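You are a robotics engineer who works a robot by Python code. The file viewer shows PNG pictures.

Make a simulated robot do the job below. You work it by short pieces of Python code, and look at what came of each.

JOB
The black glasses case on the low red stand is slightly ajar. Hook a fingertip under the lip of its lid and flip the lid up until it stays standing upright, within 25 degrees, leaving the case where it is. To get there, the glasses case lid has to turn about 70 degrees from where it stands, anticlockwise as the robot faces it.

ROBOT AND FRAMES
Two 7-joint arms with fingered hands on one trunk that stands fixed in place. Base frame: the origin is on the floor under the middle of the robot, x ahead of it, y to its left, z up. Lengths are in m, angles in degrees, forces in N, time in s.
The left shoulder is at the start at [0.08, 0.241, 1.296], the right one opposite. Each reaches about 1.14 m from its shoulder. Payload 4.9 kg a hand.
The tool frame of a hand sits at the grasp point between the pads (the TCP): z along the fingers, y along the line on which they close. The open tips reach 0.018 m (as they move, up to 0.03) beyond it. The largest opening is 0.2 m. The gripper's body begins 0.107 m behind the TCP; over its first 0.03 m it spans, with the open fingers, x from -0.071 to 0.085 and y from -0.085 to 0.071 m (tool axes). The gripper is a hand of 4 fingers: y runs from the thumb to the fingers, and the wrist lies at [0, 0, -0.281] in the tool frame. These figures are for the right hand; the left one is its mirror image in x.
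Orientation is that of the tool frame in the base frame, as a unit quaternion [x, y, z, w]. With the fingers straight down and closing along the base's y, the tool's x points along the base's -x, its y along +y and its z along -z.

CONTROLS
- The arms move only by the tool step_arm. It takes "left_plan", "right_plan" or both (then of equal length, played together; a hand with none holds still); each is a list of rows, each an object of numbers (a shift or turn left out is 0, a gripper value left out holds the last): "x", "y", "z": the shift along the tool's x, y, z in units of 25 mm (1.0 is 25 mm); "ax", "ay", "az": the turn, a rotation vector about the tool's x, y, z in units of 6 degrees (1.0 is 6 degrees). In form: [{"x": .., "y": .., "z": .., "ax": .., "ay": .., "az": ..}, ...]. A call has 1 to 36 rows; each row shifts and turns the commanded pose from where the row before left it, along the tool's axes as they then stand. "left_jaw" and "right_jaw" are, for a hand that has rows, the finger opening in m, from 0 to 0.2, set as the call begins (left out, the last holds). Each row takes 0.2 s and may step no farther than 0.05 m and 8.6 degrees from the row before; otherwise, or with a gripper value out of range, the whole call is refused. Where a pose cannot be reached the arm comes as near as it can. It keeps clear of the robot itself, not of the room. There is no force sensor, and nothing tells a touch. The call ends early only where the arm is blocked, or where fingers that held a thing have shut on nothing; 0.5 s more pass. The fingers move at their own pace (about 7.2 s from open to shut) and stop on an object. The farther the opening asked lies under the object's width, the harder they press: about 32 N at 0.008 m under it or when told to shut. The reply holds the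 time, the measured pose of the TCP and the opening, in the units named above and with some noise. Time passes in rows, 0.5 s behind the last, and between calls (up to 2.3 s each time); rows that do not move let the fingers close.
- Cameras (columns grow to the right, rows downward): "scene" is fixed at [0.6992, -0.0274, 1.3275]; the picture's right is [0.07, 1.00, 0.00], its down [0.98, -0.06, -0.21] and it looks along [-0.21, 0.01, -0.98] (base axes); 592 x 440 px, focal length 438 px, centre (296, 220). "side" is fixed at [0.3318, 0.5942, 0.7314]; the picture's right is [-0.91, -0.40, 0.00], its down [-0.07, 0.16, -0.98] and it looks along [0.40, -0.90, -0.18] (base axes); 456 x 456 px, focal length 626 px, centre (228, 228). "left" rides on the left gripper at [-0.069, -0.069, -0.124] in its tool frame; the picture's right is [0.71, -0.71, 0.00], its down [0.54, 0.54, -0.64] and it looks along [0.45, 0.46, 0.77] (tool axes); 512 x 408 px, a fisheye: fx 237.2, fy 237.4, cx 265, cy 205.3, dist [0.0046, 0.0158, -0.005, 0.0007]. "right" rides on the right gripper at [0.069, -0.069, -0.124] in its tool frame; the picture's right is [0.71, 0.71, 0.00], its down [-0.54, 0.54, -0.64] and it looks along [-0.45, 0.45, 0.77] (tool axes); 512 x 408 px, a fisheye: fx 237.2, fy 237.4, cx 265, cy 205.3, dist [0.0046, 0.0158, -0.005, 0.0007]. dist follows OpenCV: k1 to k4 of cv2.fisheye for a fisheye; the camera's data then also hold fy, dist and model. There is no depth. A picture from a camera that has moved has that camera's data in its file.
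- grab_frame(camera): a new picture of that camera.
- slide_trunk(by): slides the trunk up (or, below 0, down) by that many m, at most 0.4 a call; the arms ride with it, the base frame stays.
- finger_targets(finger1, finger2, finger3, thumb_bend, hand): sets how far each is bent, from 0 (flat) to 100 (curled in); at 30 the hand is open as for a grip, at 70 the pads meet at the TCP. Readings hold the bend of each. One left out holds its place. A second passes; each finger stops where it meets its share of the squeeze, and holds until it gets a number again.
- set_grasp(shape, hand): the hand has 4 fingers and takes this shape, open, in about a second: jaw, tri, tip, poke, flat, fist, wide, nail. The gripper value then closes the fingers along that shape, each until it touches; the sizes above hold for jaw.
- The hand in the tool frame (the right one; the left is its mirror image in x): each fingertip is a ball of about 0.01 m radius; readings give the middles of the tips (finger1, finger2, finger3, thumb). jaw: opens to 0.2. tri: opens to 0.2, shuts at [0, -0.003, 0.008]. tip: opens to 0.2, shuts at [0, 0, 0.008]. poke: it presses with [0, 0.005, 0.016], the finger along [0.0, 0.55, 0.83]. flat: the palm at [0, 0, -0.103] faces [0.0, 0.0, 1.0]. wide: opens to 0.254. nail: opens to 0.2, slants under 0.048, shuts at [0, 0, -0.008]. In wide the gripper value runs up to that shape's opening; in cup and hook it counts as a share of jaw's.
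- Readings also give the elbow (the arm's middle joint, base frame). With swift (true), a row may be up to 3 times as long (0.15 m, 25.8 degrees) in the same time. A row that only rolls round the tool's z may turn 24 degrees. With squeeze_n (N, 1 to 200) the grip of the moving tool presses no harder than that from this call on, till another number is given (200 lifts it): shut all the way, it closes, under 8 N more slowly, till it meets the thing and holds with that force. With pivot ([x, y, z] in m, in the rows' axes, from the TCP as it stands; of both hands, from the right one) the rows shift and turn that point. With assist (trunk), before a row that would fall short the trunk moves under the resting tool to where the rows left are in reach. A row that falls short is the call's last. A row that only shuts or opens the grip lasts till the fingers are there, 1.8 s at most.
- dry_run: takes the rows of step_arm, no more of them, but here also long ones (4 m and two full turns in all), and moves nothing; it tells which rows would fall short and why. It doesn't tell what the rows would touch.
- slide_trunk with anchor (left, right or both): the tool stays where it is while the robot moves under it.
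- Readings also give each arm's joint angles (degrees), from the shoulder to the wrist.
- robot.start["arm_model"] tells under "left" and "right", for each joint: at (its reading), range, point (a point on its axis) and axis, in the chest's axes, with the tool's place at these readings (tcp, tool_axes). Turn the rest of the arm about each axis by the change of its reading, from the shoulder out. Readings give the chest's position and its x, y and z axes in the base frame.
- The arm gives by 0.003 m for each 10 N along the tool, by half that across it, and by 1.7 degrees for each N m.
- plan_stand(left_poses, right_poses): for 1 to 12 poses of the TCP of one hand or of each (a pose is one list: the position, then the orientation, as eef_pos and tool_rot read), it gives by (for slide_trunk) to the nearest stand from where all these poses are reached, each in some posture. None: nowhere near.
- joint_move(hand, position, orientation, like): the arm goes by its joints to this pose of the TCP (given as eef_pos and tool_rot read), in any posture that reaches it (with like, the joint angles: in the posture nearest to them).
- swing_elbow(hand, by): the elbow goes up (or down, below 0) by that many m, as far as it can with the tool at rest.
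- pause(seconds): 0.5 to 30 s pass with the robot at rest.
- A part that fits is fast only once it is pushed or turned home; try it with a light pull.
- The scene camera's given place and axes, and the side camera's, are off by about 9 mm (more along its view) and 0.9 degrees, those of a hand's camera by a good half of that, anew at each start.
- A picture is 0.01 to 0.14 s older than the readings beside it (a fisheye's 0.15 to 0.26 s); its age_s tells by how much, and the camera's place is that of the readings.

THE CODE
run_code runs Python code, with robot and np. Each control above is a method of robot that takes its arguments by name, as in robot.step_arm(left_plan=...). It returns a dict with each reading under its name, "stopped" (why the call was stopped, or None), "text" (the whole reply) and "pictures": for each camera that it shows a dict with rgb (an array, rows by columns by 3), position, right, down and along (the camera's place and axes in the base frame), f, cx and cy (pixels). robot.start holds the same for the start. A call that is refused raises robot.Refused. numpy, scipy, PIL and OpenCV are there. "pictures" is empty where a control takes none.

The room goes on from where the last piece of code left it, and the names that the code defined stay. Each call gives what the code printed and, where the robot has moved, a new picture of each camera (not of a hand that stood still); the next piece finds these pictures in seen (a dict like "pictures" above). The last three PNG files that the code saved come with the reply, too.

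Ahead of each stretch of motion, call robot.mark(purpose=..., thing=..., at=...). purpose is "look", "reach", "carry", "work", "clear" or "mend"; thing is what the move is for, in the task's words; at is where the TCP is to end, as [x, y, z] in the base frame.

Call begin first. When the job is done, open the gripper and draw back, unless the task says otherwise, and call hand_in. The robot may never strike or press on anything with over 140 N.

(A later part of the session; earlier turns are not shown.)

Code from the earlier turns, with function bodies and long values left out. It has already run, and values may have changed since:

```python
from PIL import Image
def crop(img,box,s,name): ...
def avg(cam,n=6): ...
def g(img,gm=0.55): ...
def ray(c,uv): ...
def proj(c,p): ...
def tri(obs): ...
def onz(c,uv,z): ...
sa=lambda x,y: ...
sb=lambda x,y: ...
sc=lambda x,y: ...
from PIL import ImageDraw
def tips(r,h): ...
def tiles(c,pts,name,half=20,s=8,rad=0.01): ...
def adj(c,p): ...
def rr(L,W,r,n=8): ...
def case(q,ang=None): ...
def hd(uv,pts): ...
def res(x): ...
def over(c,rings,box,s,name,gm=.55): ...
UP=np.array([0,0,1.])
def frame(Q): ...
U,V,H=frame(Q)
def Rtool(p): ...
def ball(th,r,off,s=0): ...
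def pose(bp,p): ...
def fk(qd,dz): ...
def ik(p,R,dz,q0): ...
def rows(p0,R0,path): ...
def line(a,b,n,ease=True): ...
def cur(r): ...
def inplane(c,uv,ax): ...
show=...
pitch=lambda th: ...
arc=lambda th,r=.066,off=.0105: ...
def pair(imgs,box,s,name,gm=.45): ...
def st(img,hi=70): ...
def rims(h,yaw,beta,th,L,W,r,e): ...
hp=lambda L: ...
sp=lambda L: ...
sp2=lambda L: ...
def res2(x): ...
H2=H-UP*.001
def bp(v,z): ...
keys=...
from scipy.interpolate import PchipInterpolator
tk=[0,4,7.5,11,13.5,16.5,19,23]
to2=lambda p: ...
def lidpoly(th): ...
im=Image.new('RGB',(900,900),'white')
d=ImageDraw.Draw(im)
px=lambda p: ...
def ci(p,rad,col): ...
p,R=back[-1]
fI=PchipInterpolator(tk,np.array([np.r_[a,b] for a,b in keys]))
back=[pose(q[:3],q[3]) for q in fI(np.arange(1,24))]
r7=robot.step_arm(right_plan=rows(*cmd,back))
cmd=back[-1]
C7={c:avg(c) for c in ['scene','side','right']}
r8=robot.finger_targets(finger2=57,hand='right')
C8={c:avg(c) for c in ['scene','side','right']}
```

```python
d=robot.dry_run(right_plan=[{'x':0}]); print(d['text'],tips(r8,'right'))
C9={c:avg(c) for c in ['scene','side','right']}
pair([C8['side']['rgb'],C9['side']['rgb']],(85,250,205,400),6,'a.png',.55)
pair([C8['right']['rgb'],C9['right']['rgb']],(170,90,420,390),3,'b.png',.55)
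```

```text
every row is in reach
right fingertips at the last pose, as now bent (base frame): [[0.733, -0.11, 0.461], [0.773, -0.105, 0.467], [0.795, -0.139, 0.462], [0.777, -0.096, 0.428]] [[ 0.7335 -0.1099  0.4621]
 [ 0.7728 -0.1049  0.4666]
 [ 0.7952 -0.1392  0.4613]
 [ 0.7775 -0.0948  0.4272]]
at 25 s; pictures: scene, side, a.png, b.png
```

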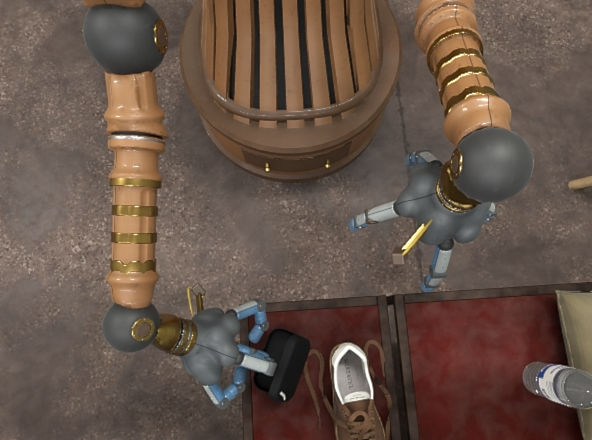

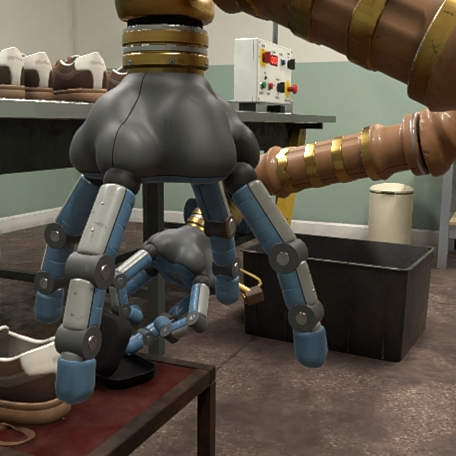

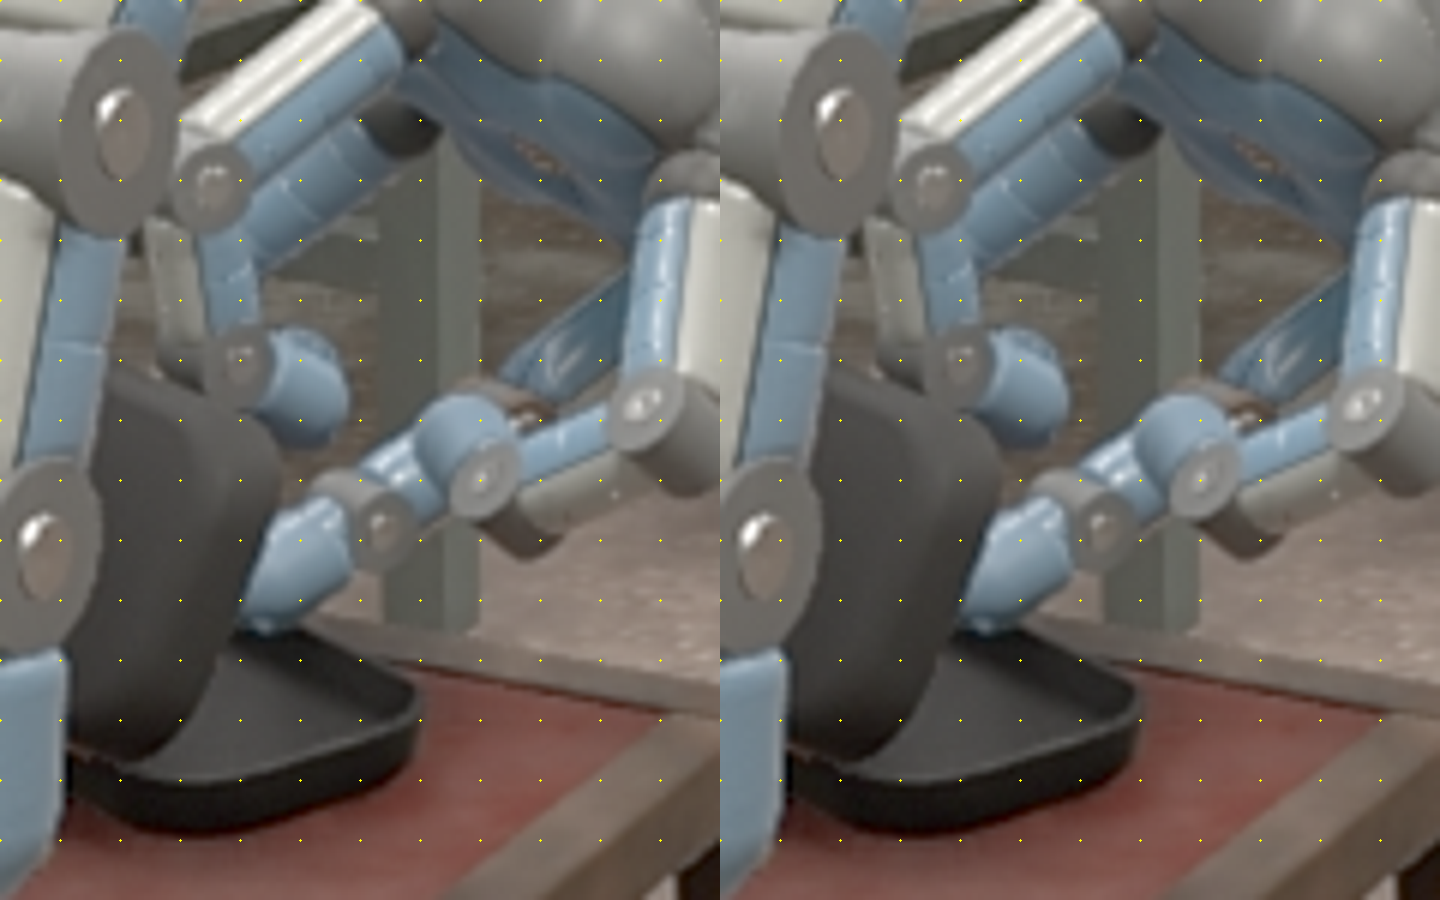

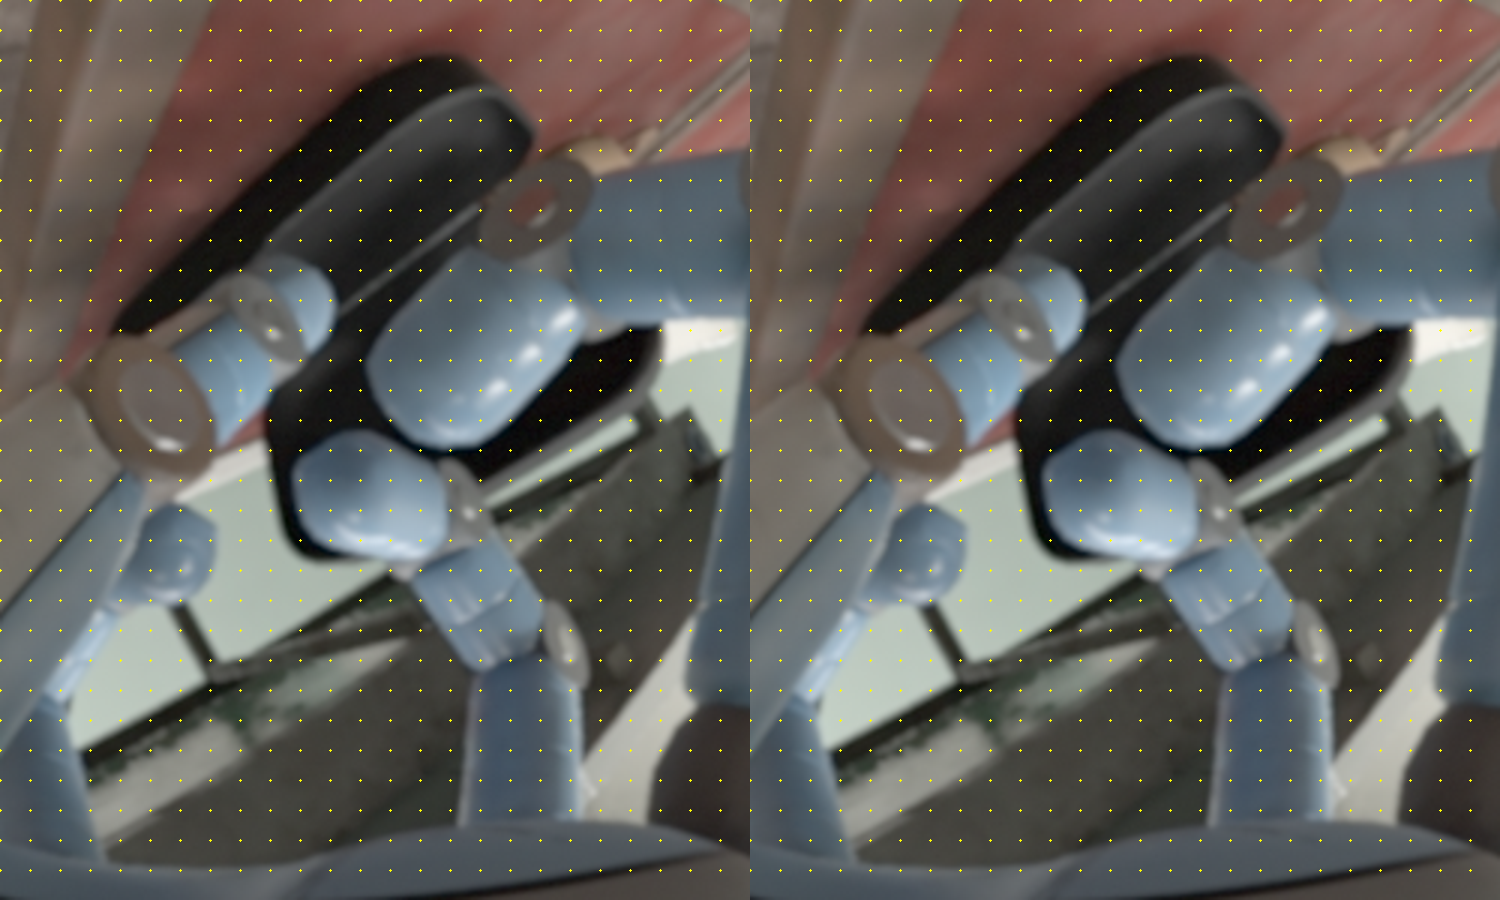

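```python
prev=np.array(r8['right_fingertips'][1])
for i in range(5):
    r9=robot.finger_targets(finger2=57,hand='right'); f=np.array(r9['right_fingertips'][1])
    print(r9['clock'],r9['stopped'],r9['right_fingertips'],r9['right_bend'])
    if np.linalg.norm(f-prev)<.002 or f[2]>.002: break
    prev=f
print(r9['text'])
C9={c:avg(c) for c in ['scene','side','right']}; show(C9,r9,61,(130,60,450,340))
```

```text
26.2 None [[0.0337, 0.0002, -0.0382], [0.0, 0.0287, -0.0068], [-0.0346, -0.0012, -0.0387], [-0.0003, 0.0, 0.009]] [75.0, 68.0, 75.0, 79.0]
27.4 None [[0.0337, 0.0002, -0.0382], [-0.0004, 0.0435, 0.0083], [-0.0346, -0.0012, -0.0387], [-0.0003, 0.0, 0.009]] [75.0, 56.0, 75.0, 79.0]
clock: 27.4
left_eef_pos: [0.5537, 0.195, 0.5803]
left_tool_rot: [0.0, 1.0, 0.0, -0.001]
left_opening: 0.1999
left_shape: jaw
left_bend: [30.0, 30.0, 30.0, 30.0]
left_fingertips: [[-0.1098, 0.0007, 0.0076], [-0.0002, 0.111, 0.0083], [0.1105, -0.0001, 0.0084], [0.0001, -0.11, 0.0086]]
left_joint angles: [-4.0, 5.3, -1.6, 110.1, 0.1, -115.3, 95.7]
left_elbow: [0.1626, 0.2336, 0.7289]
right_eef_pos: [0.7748, -0.1002, 0.4338]
right_tool_rot: [0.196, 0.911, 0.356, 0.075]
right_opening: 0.0423
right_shape: fingers
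right_bend: [75.0, 56.0, 75.0, 79.0]
right_fingertips: [[0.0337, 0.0002, -0.0382], [-0.0004, 0.0435, 0.0083], [-0.0346, -0.0012, -0.0387], [-0.0003, 0.0, 0.009]]
right_joint angles: [-2.6, 24.6, 10.3, 52.8, 39.6, -68.0, -85.3]
right_elbow: [0.3053, -0.2385, 0.7738]
trunk travel left (down, up): [-0.184, 0.656]
chest position: [0.0043, 0.0001, 1.1652]
chest axes: [[1.0, 0.0, -0.0038], [0.0, 1.0, 0.0001], [0.0038, -0.0001, 1.0]]
at 27 s; pictures: scene, side, a.png, b.png, c.png
```

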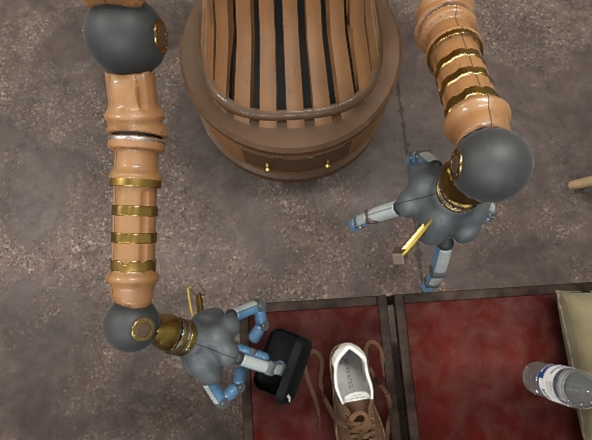

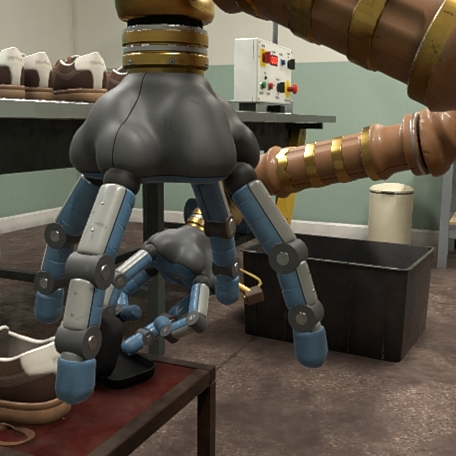

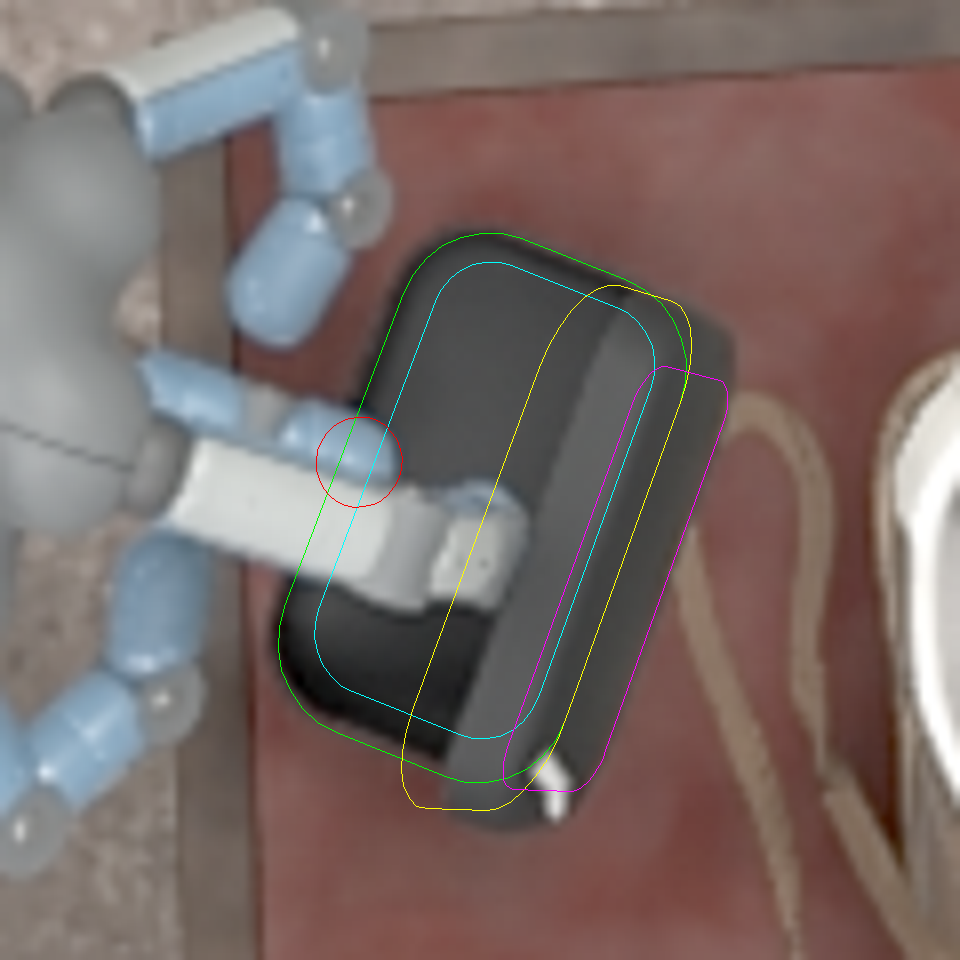

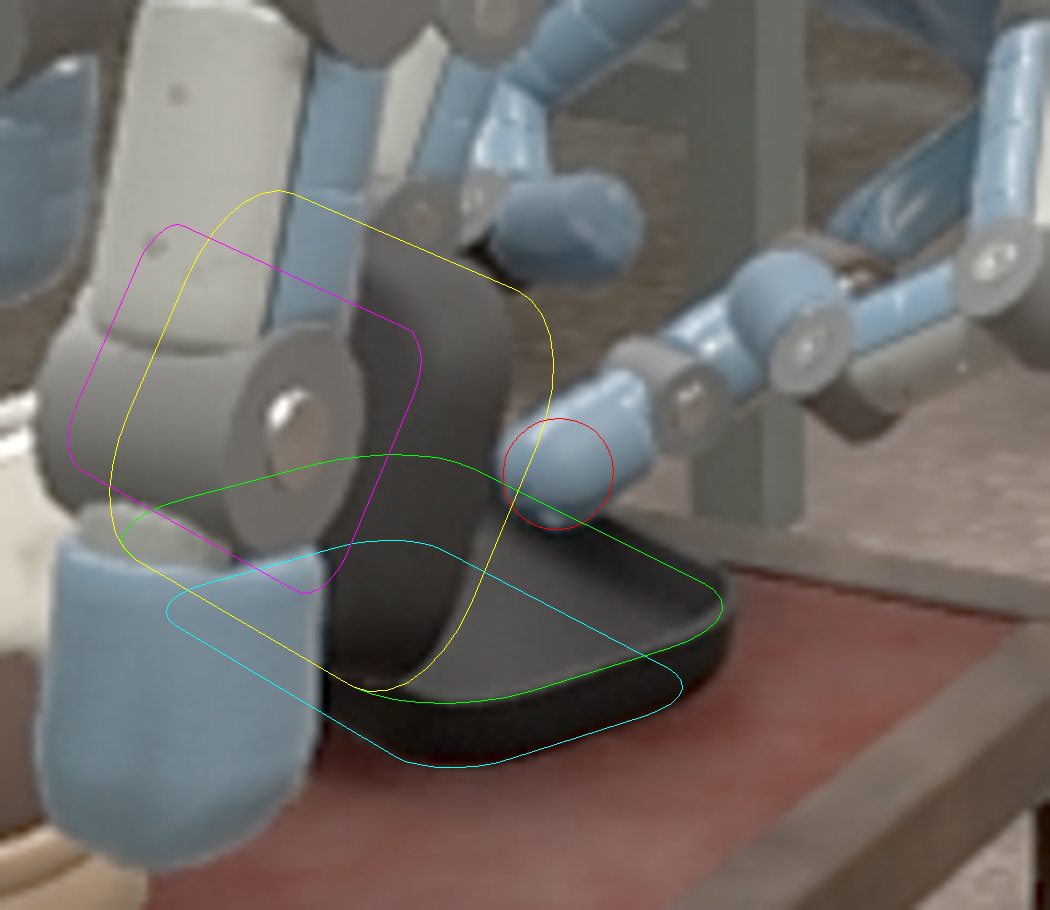

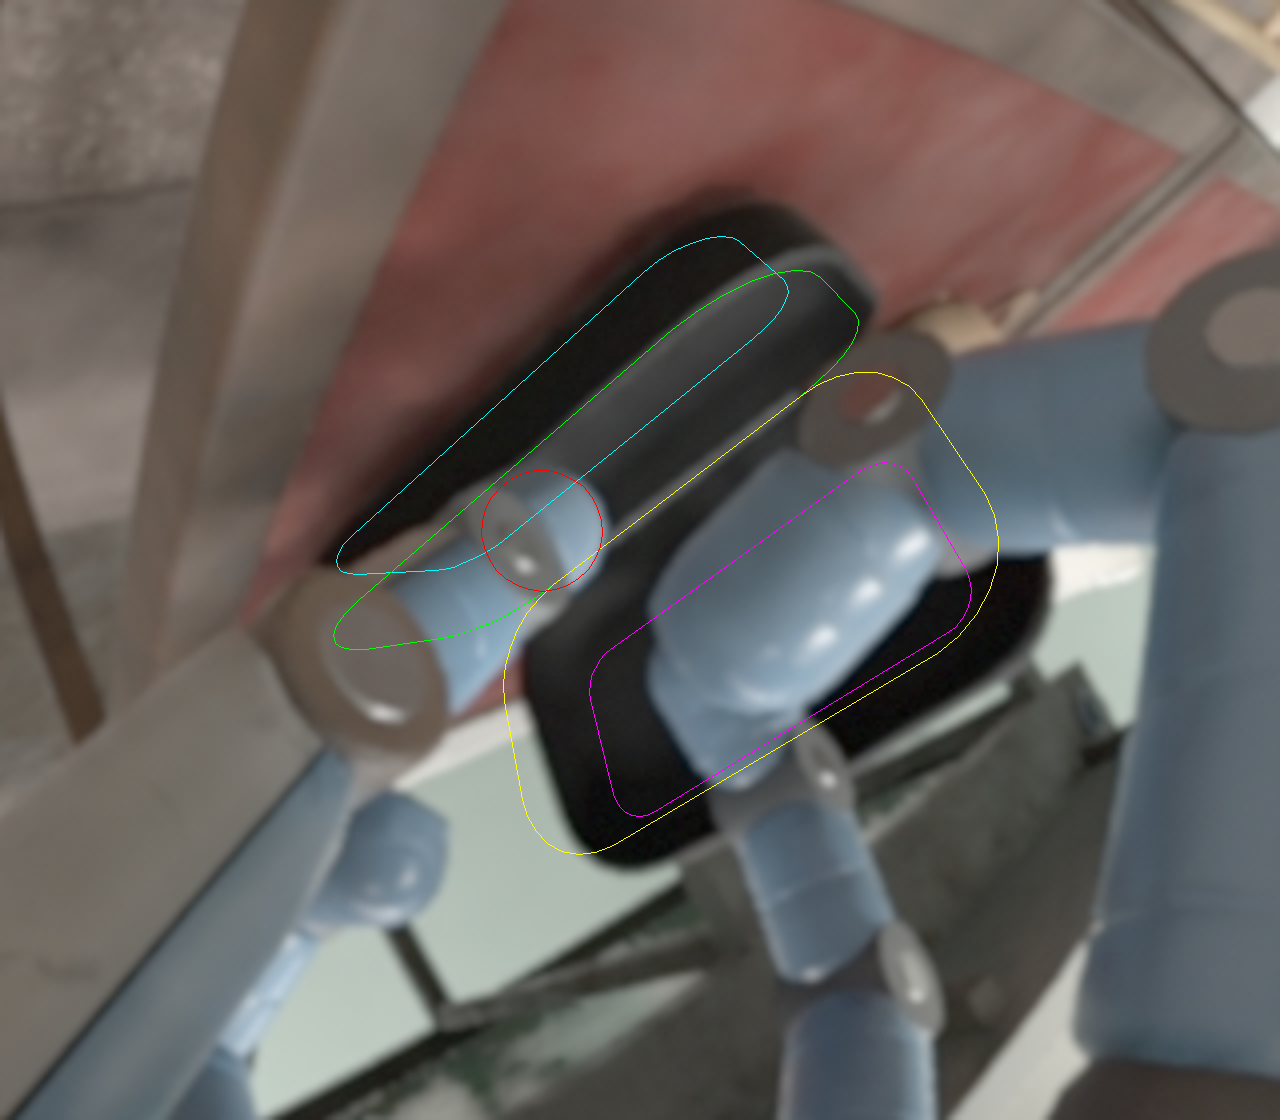

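```python
for b_ in [48,40]:
    r10=robot.finger_targets(finger2=b_,hand='right')
    print(r10['clock'],r10['stopped'],r10['right_fingertips'],r10['right_bend'])
C10={c:avg(c) for c in ['scene','side','right']}; show(C10,r10,90,(130,60,450,340))
```

```text
28.3 None [[0.0337, 0.0002, -0.0382], [-0.0005, 0.0634, 0.0081], [-0.0346, -0.0012, -0.0387], [-0.0003, 0.0, 0.009]] [75.0, 48.0, 75.0, 79.0]
29.2 None [[0.0337, 0.0002, -0.0382], [-0.0004, 0.0833, 0.0088], [-0.0346, -0.0012, -0.0387], [-0.0003, 0.0, 0.009]] [75.0, 41.0, 75.0, 79.0]
at 29 s; pictures: scene, side, a.png, b.png, c.png
```

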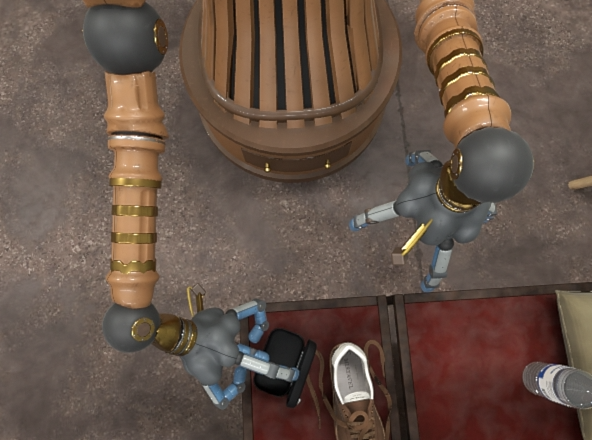

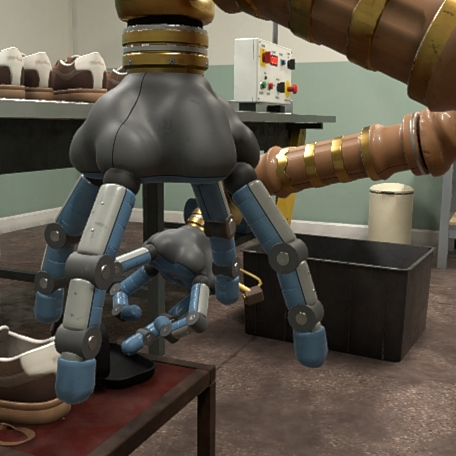

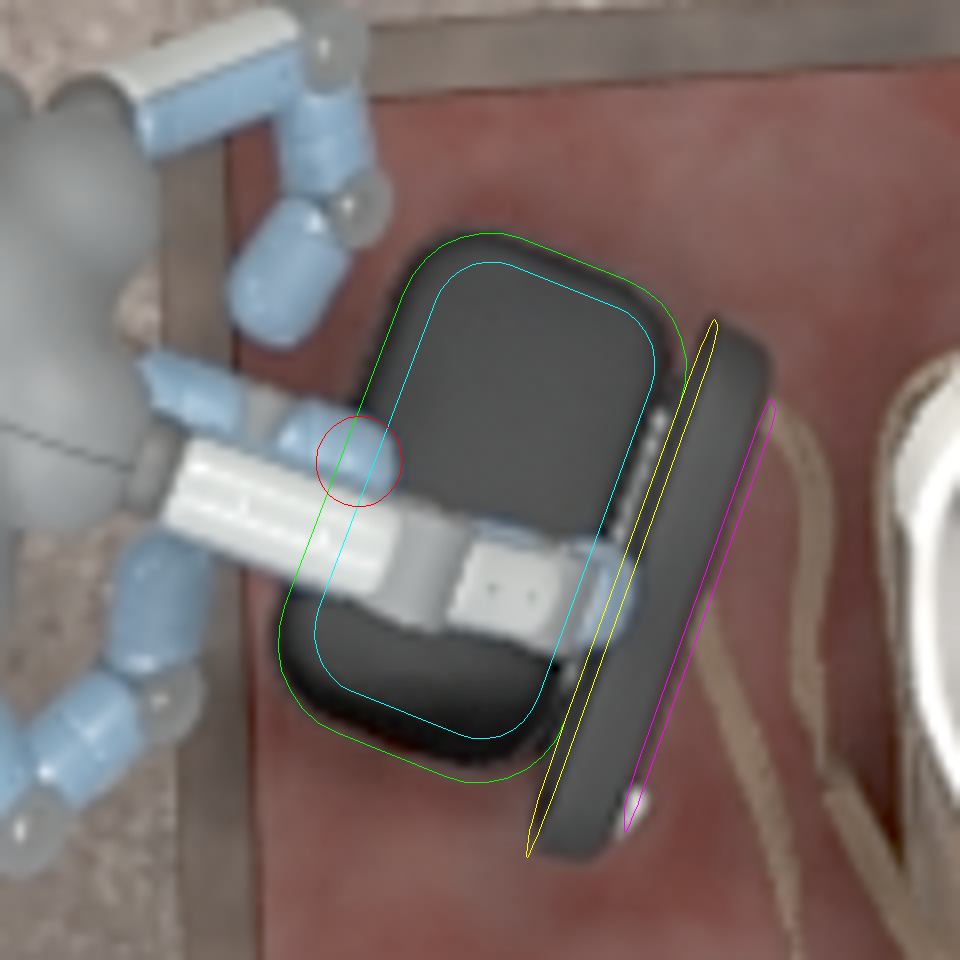

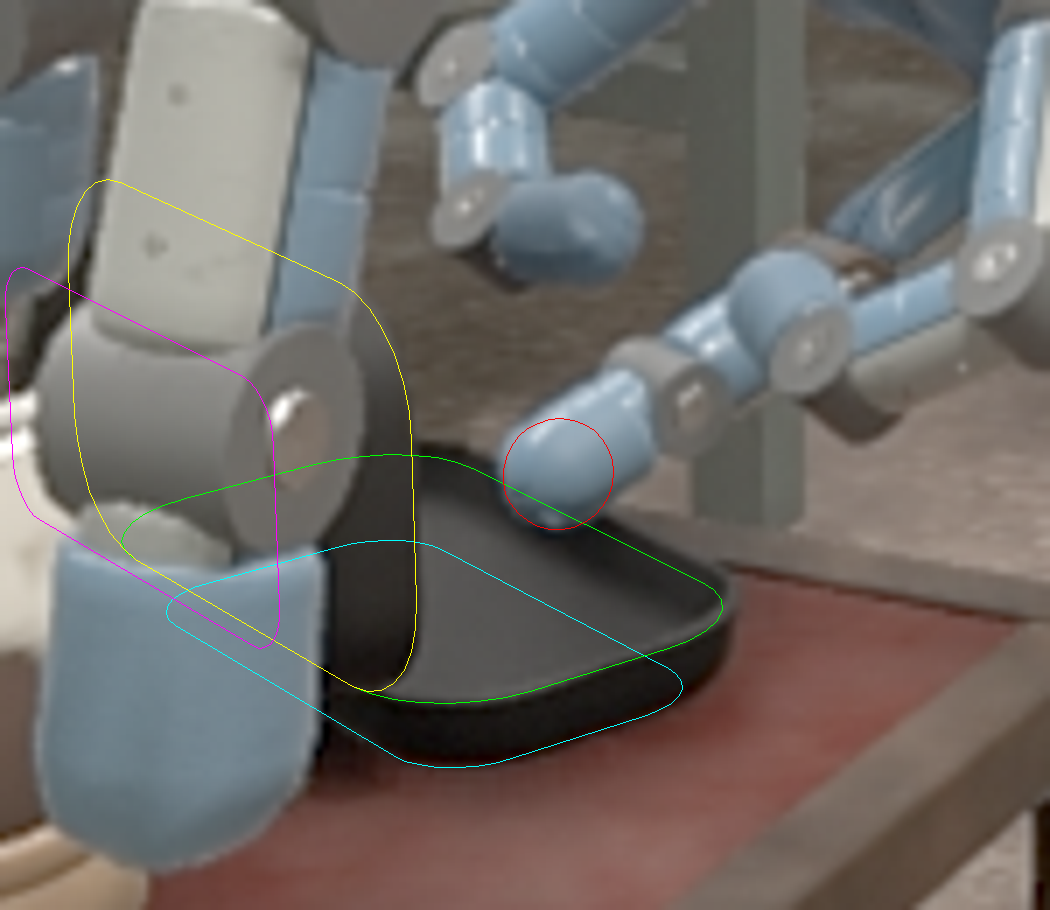

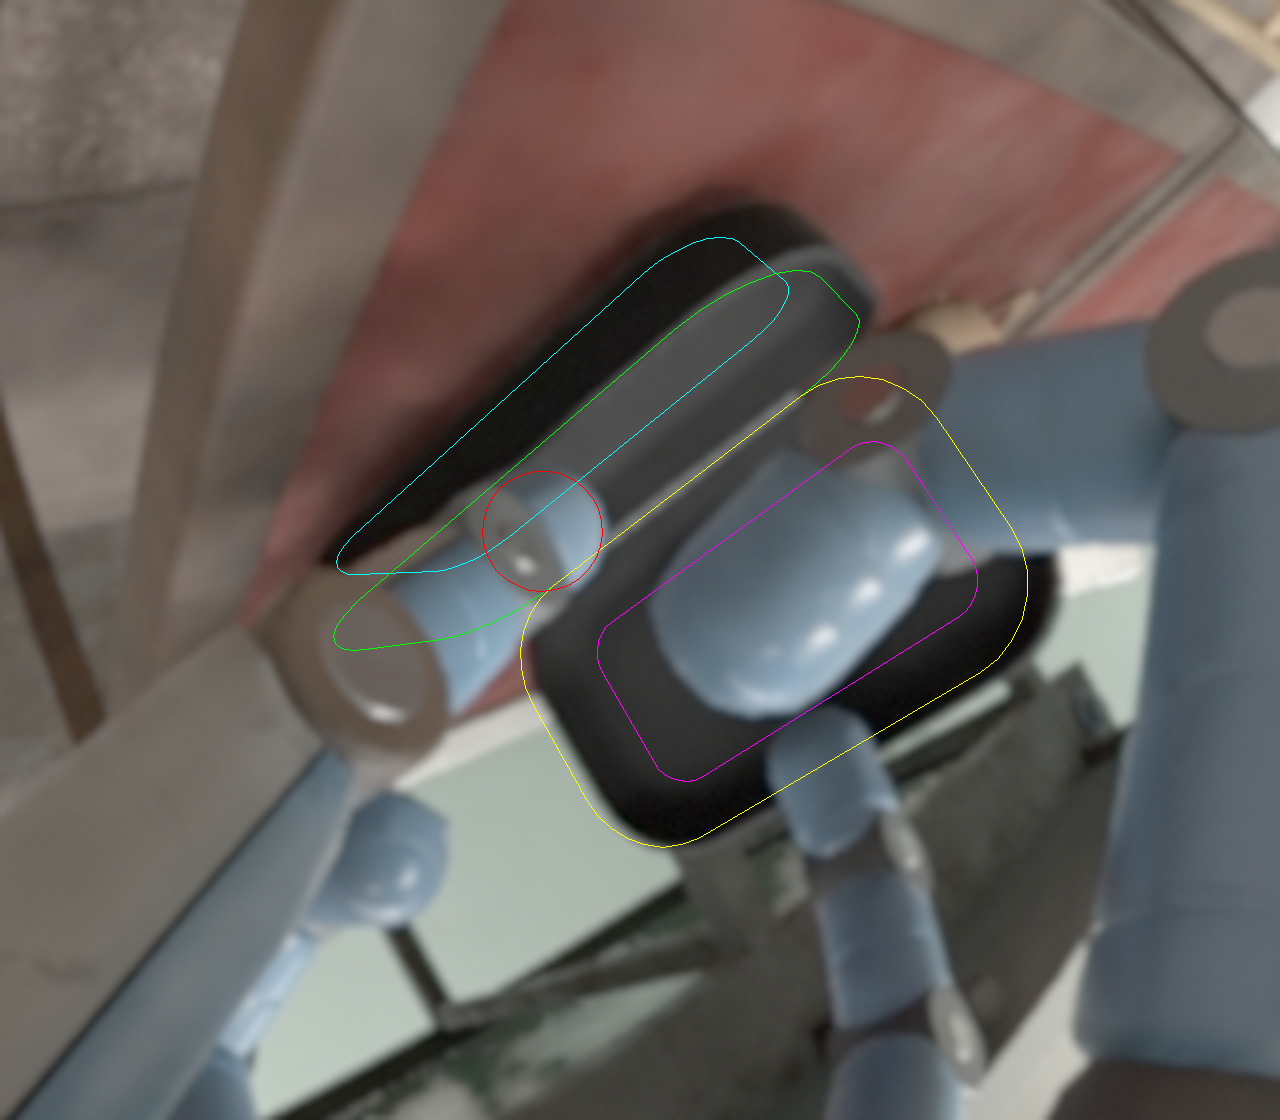

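```python
p0,R0=cmd; P1=p0-V*.07+UP*.035; P2=p0-V*.15+UP*.14
ts=np.linspace(0,1,13)[1:]; ts=.15*ts+.85*(3*ts**2-2*ts**3)
path=[((1-t)**2*p0+2*t*(1-t)*P1+t*t*P2,R0) for t in ts]
robot.mark(purpose='clear',thing='glasses case',at=[float(a) for a in P2])
r11=robot.step_arm(right_plan=rows(*cmd,path)); cmd=path[-1]; print(r11['stopped'],r11['right_eef_pos'])
C11={c:avg(c) for c in ['scene','side','right']}
r12=robot.set_grasp(shape='jaw',hand='right'); print(r12['clock'],r12['right_opening'],r12['right_bend'])
C12={c:avg(c) for c in ['scene','side','right']}; show(C12,r12,90,(130,60,450,340))
pair([C11['scene']['rgb'],C12['scene']['rgb']],(245,320,330,415),8,'c.png')
```

```text
None [0.7129, -0.2378, 0.5729]
32.9 0.1886 [32.0, 30.0, 32.0, 32.0]
at 33 s; pictures: scene, right, side, a.png, b.png, c.png
```

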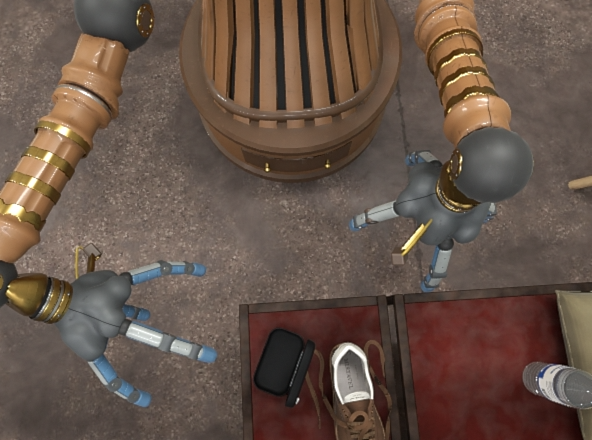

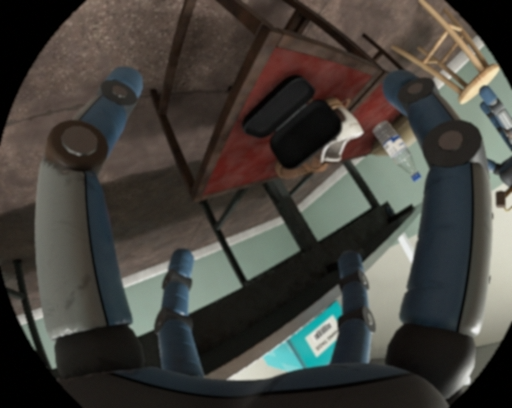

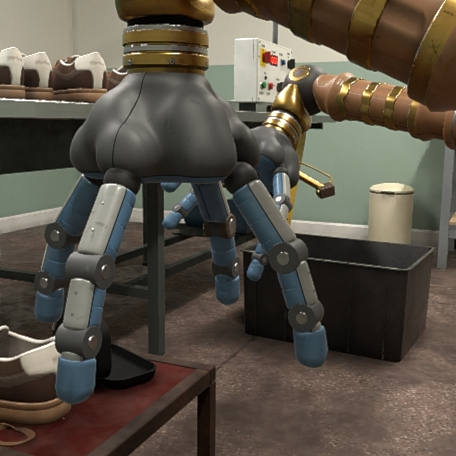

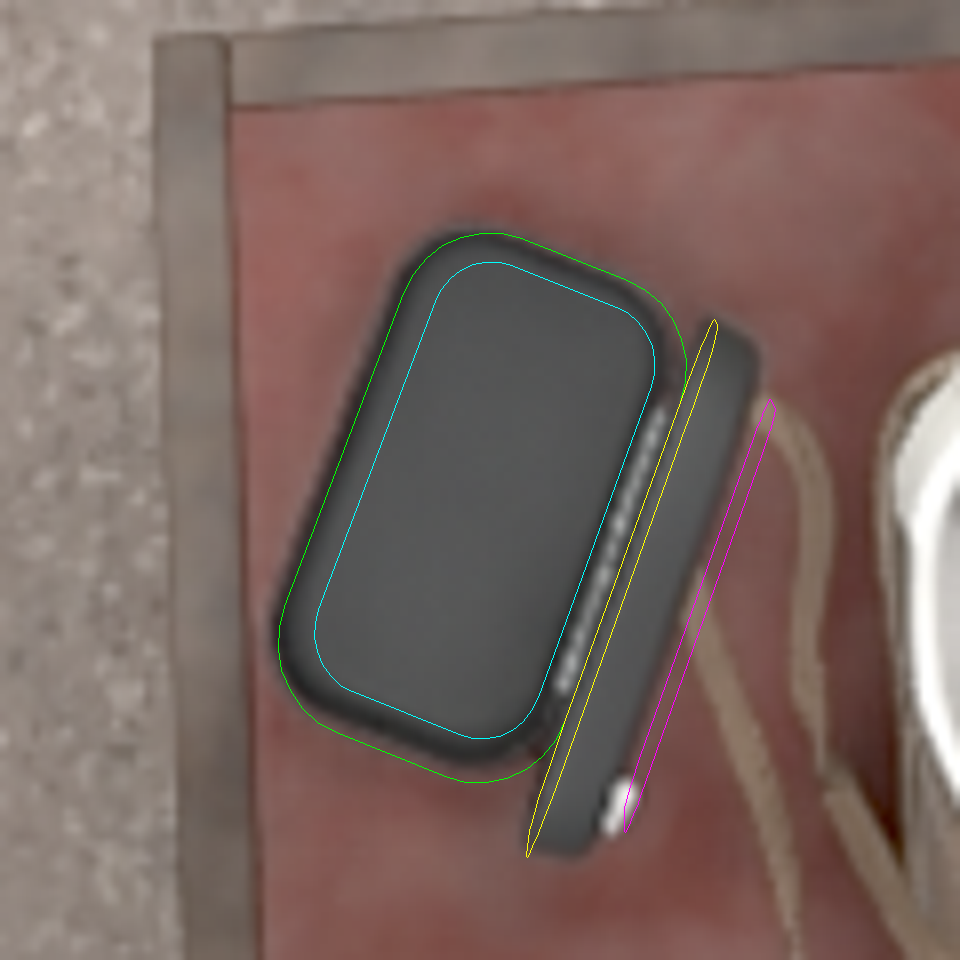

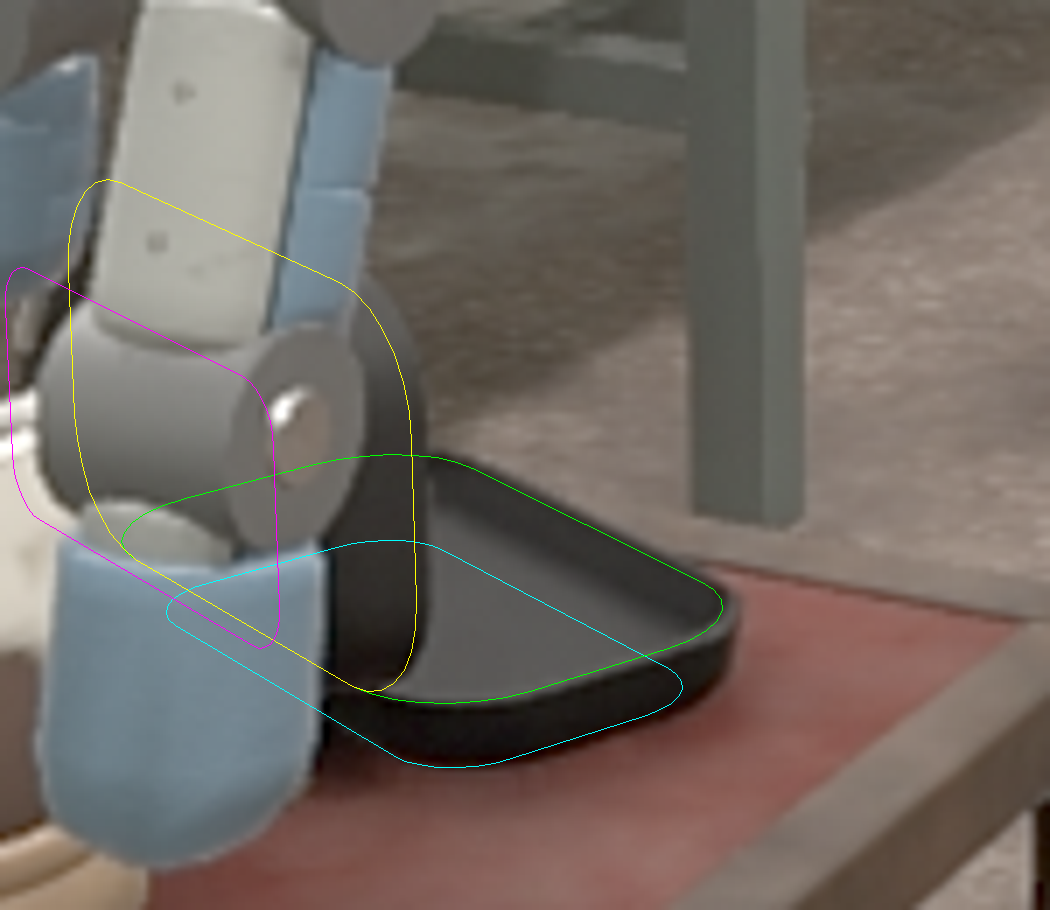

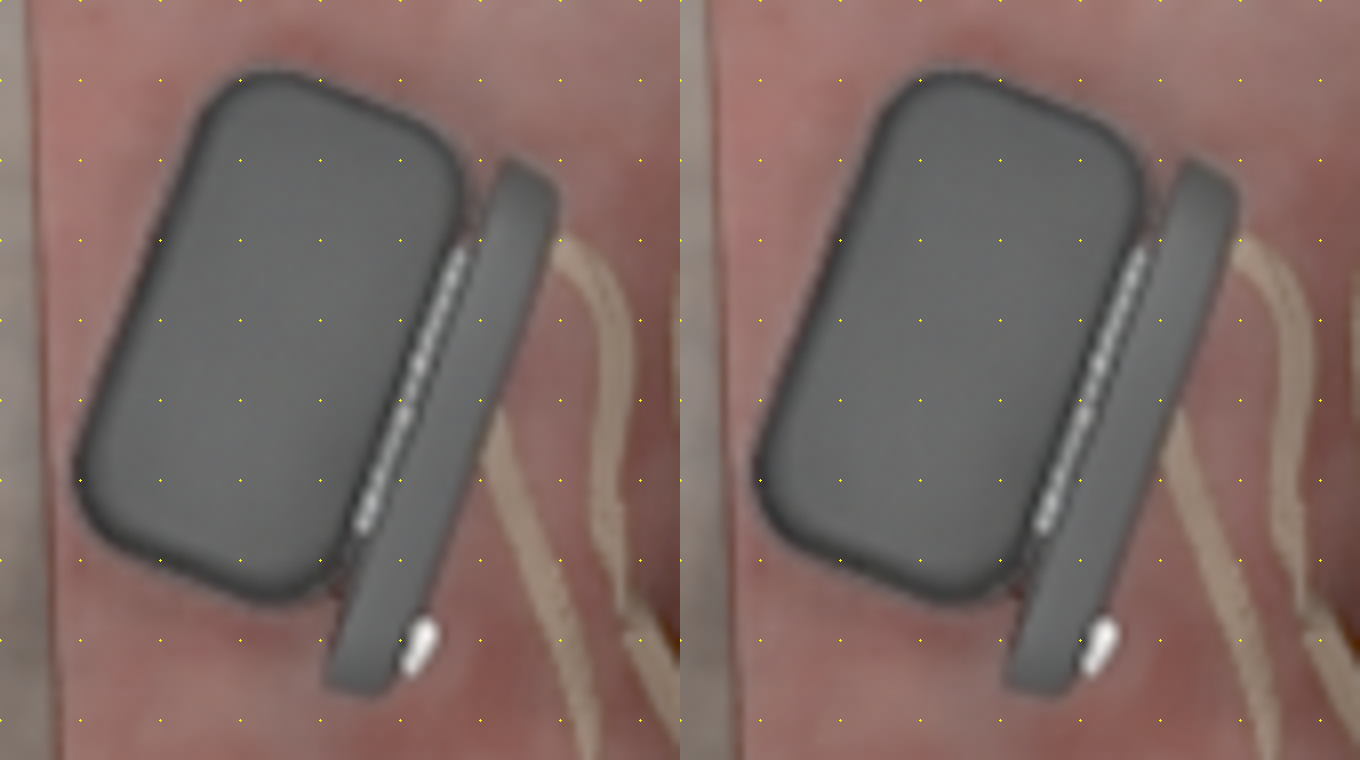

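Request:
hand_in()

```text
Handed in.
```

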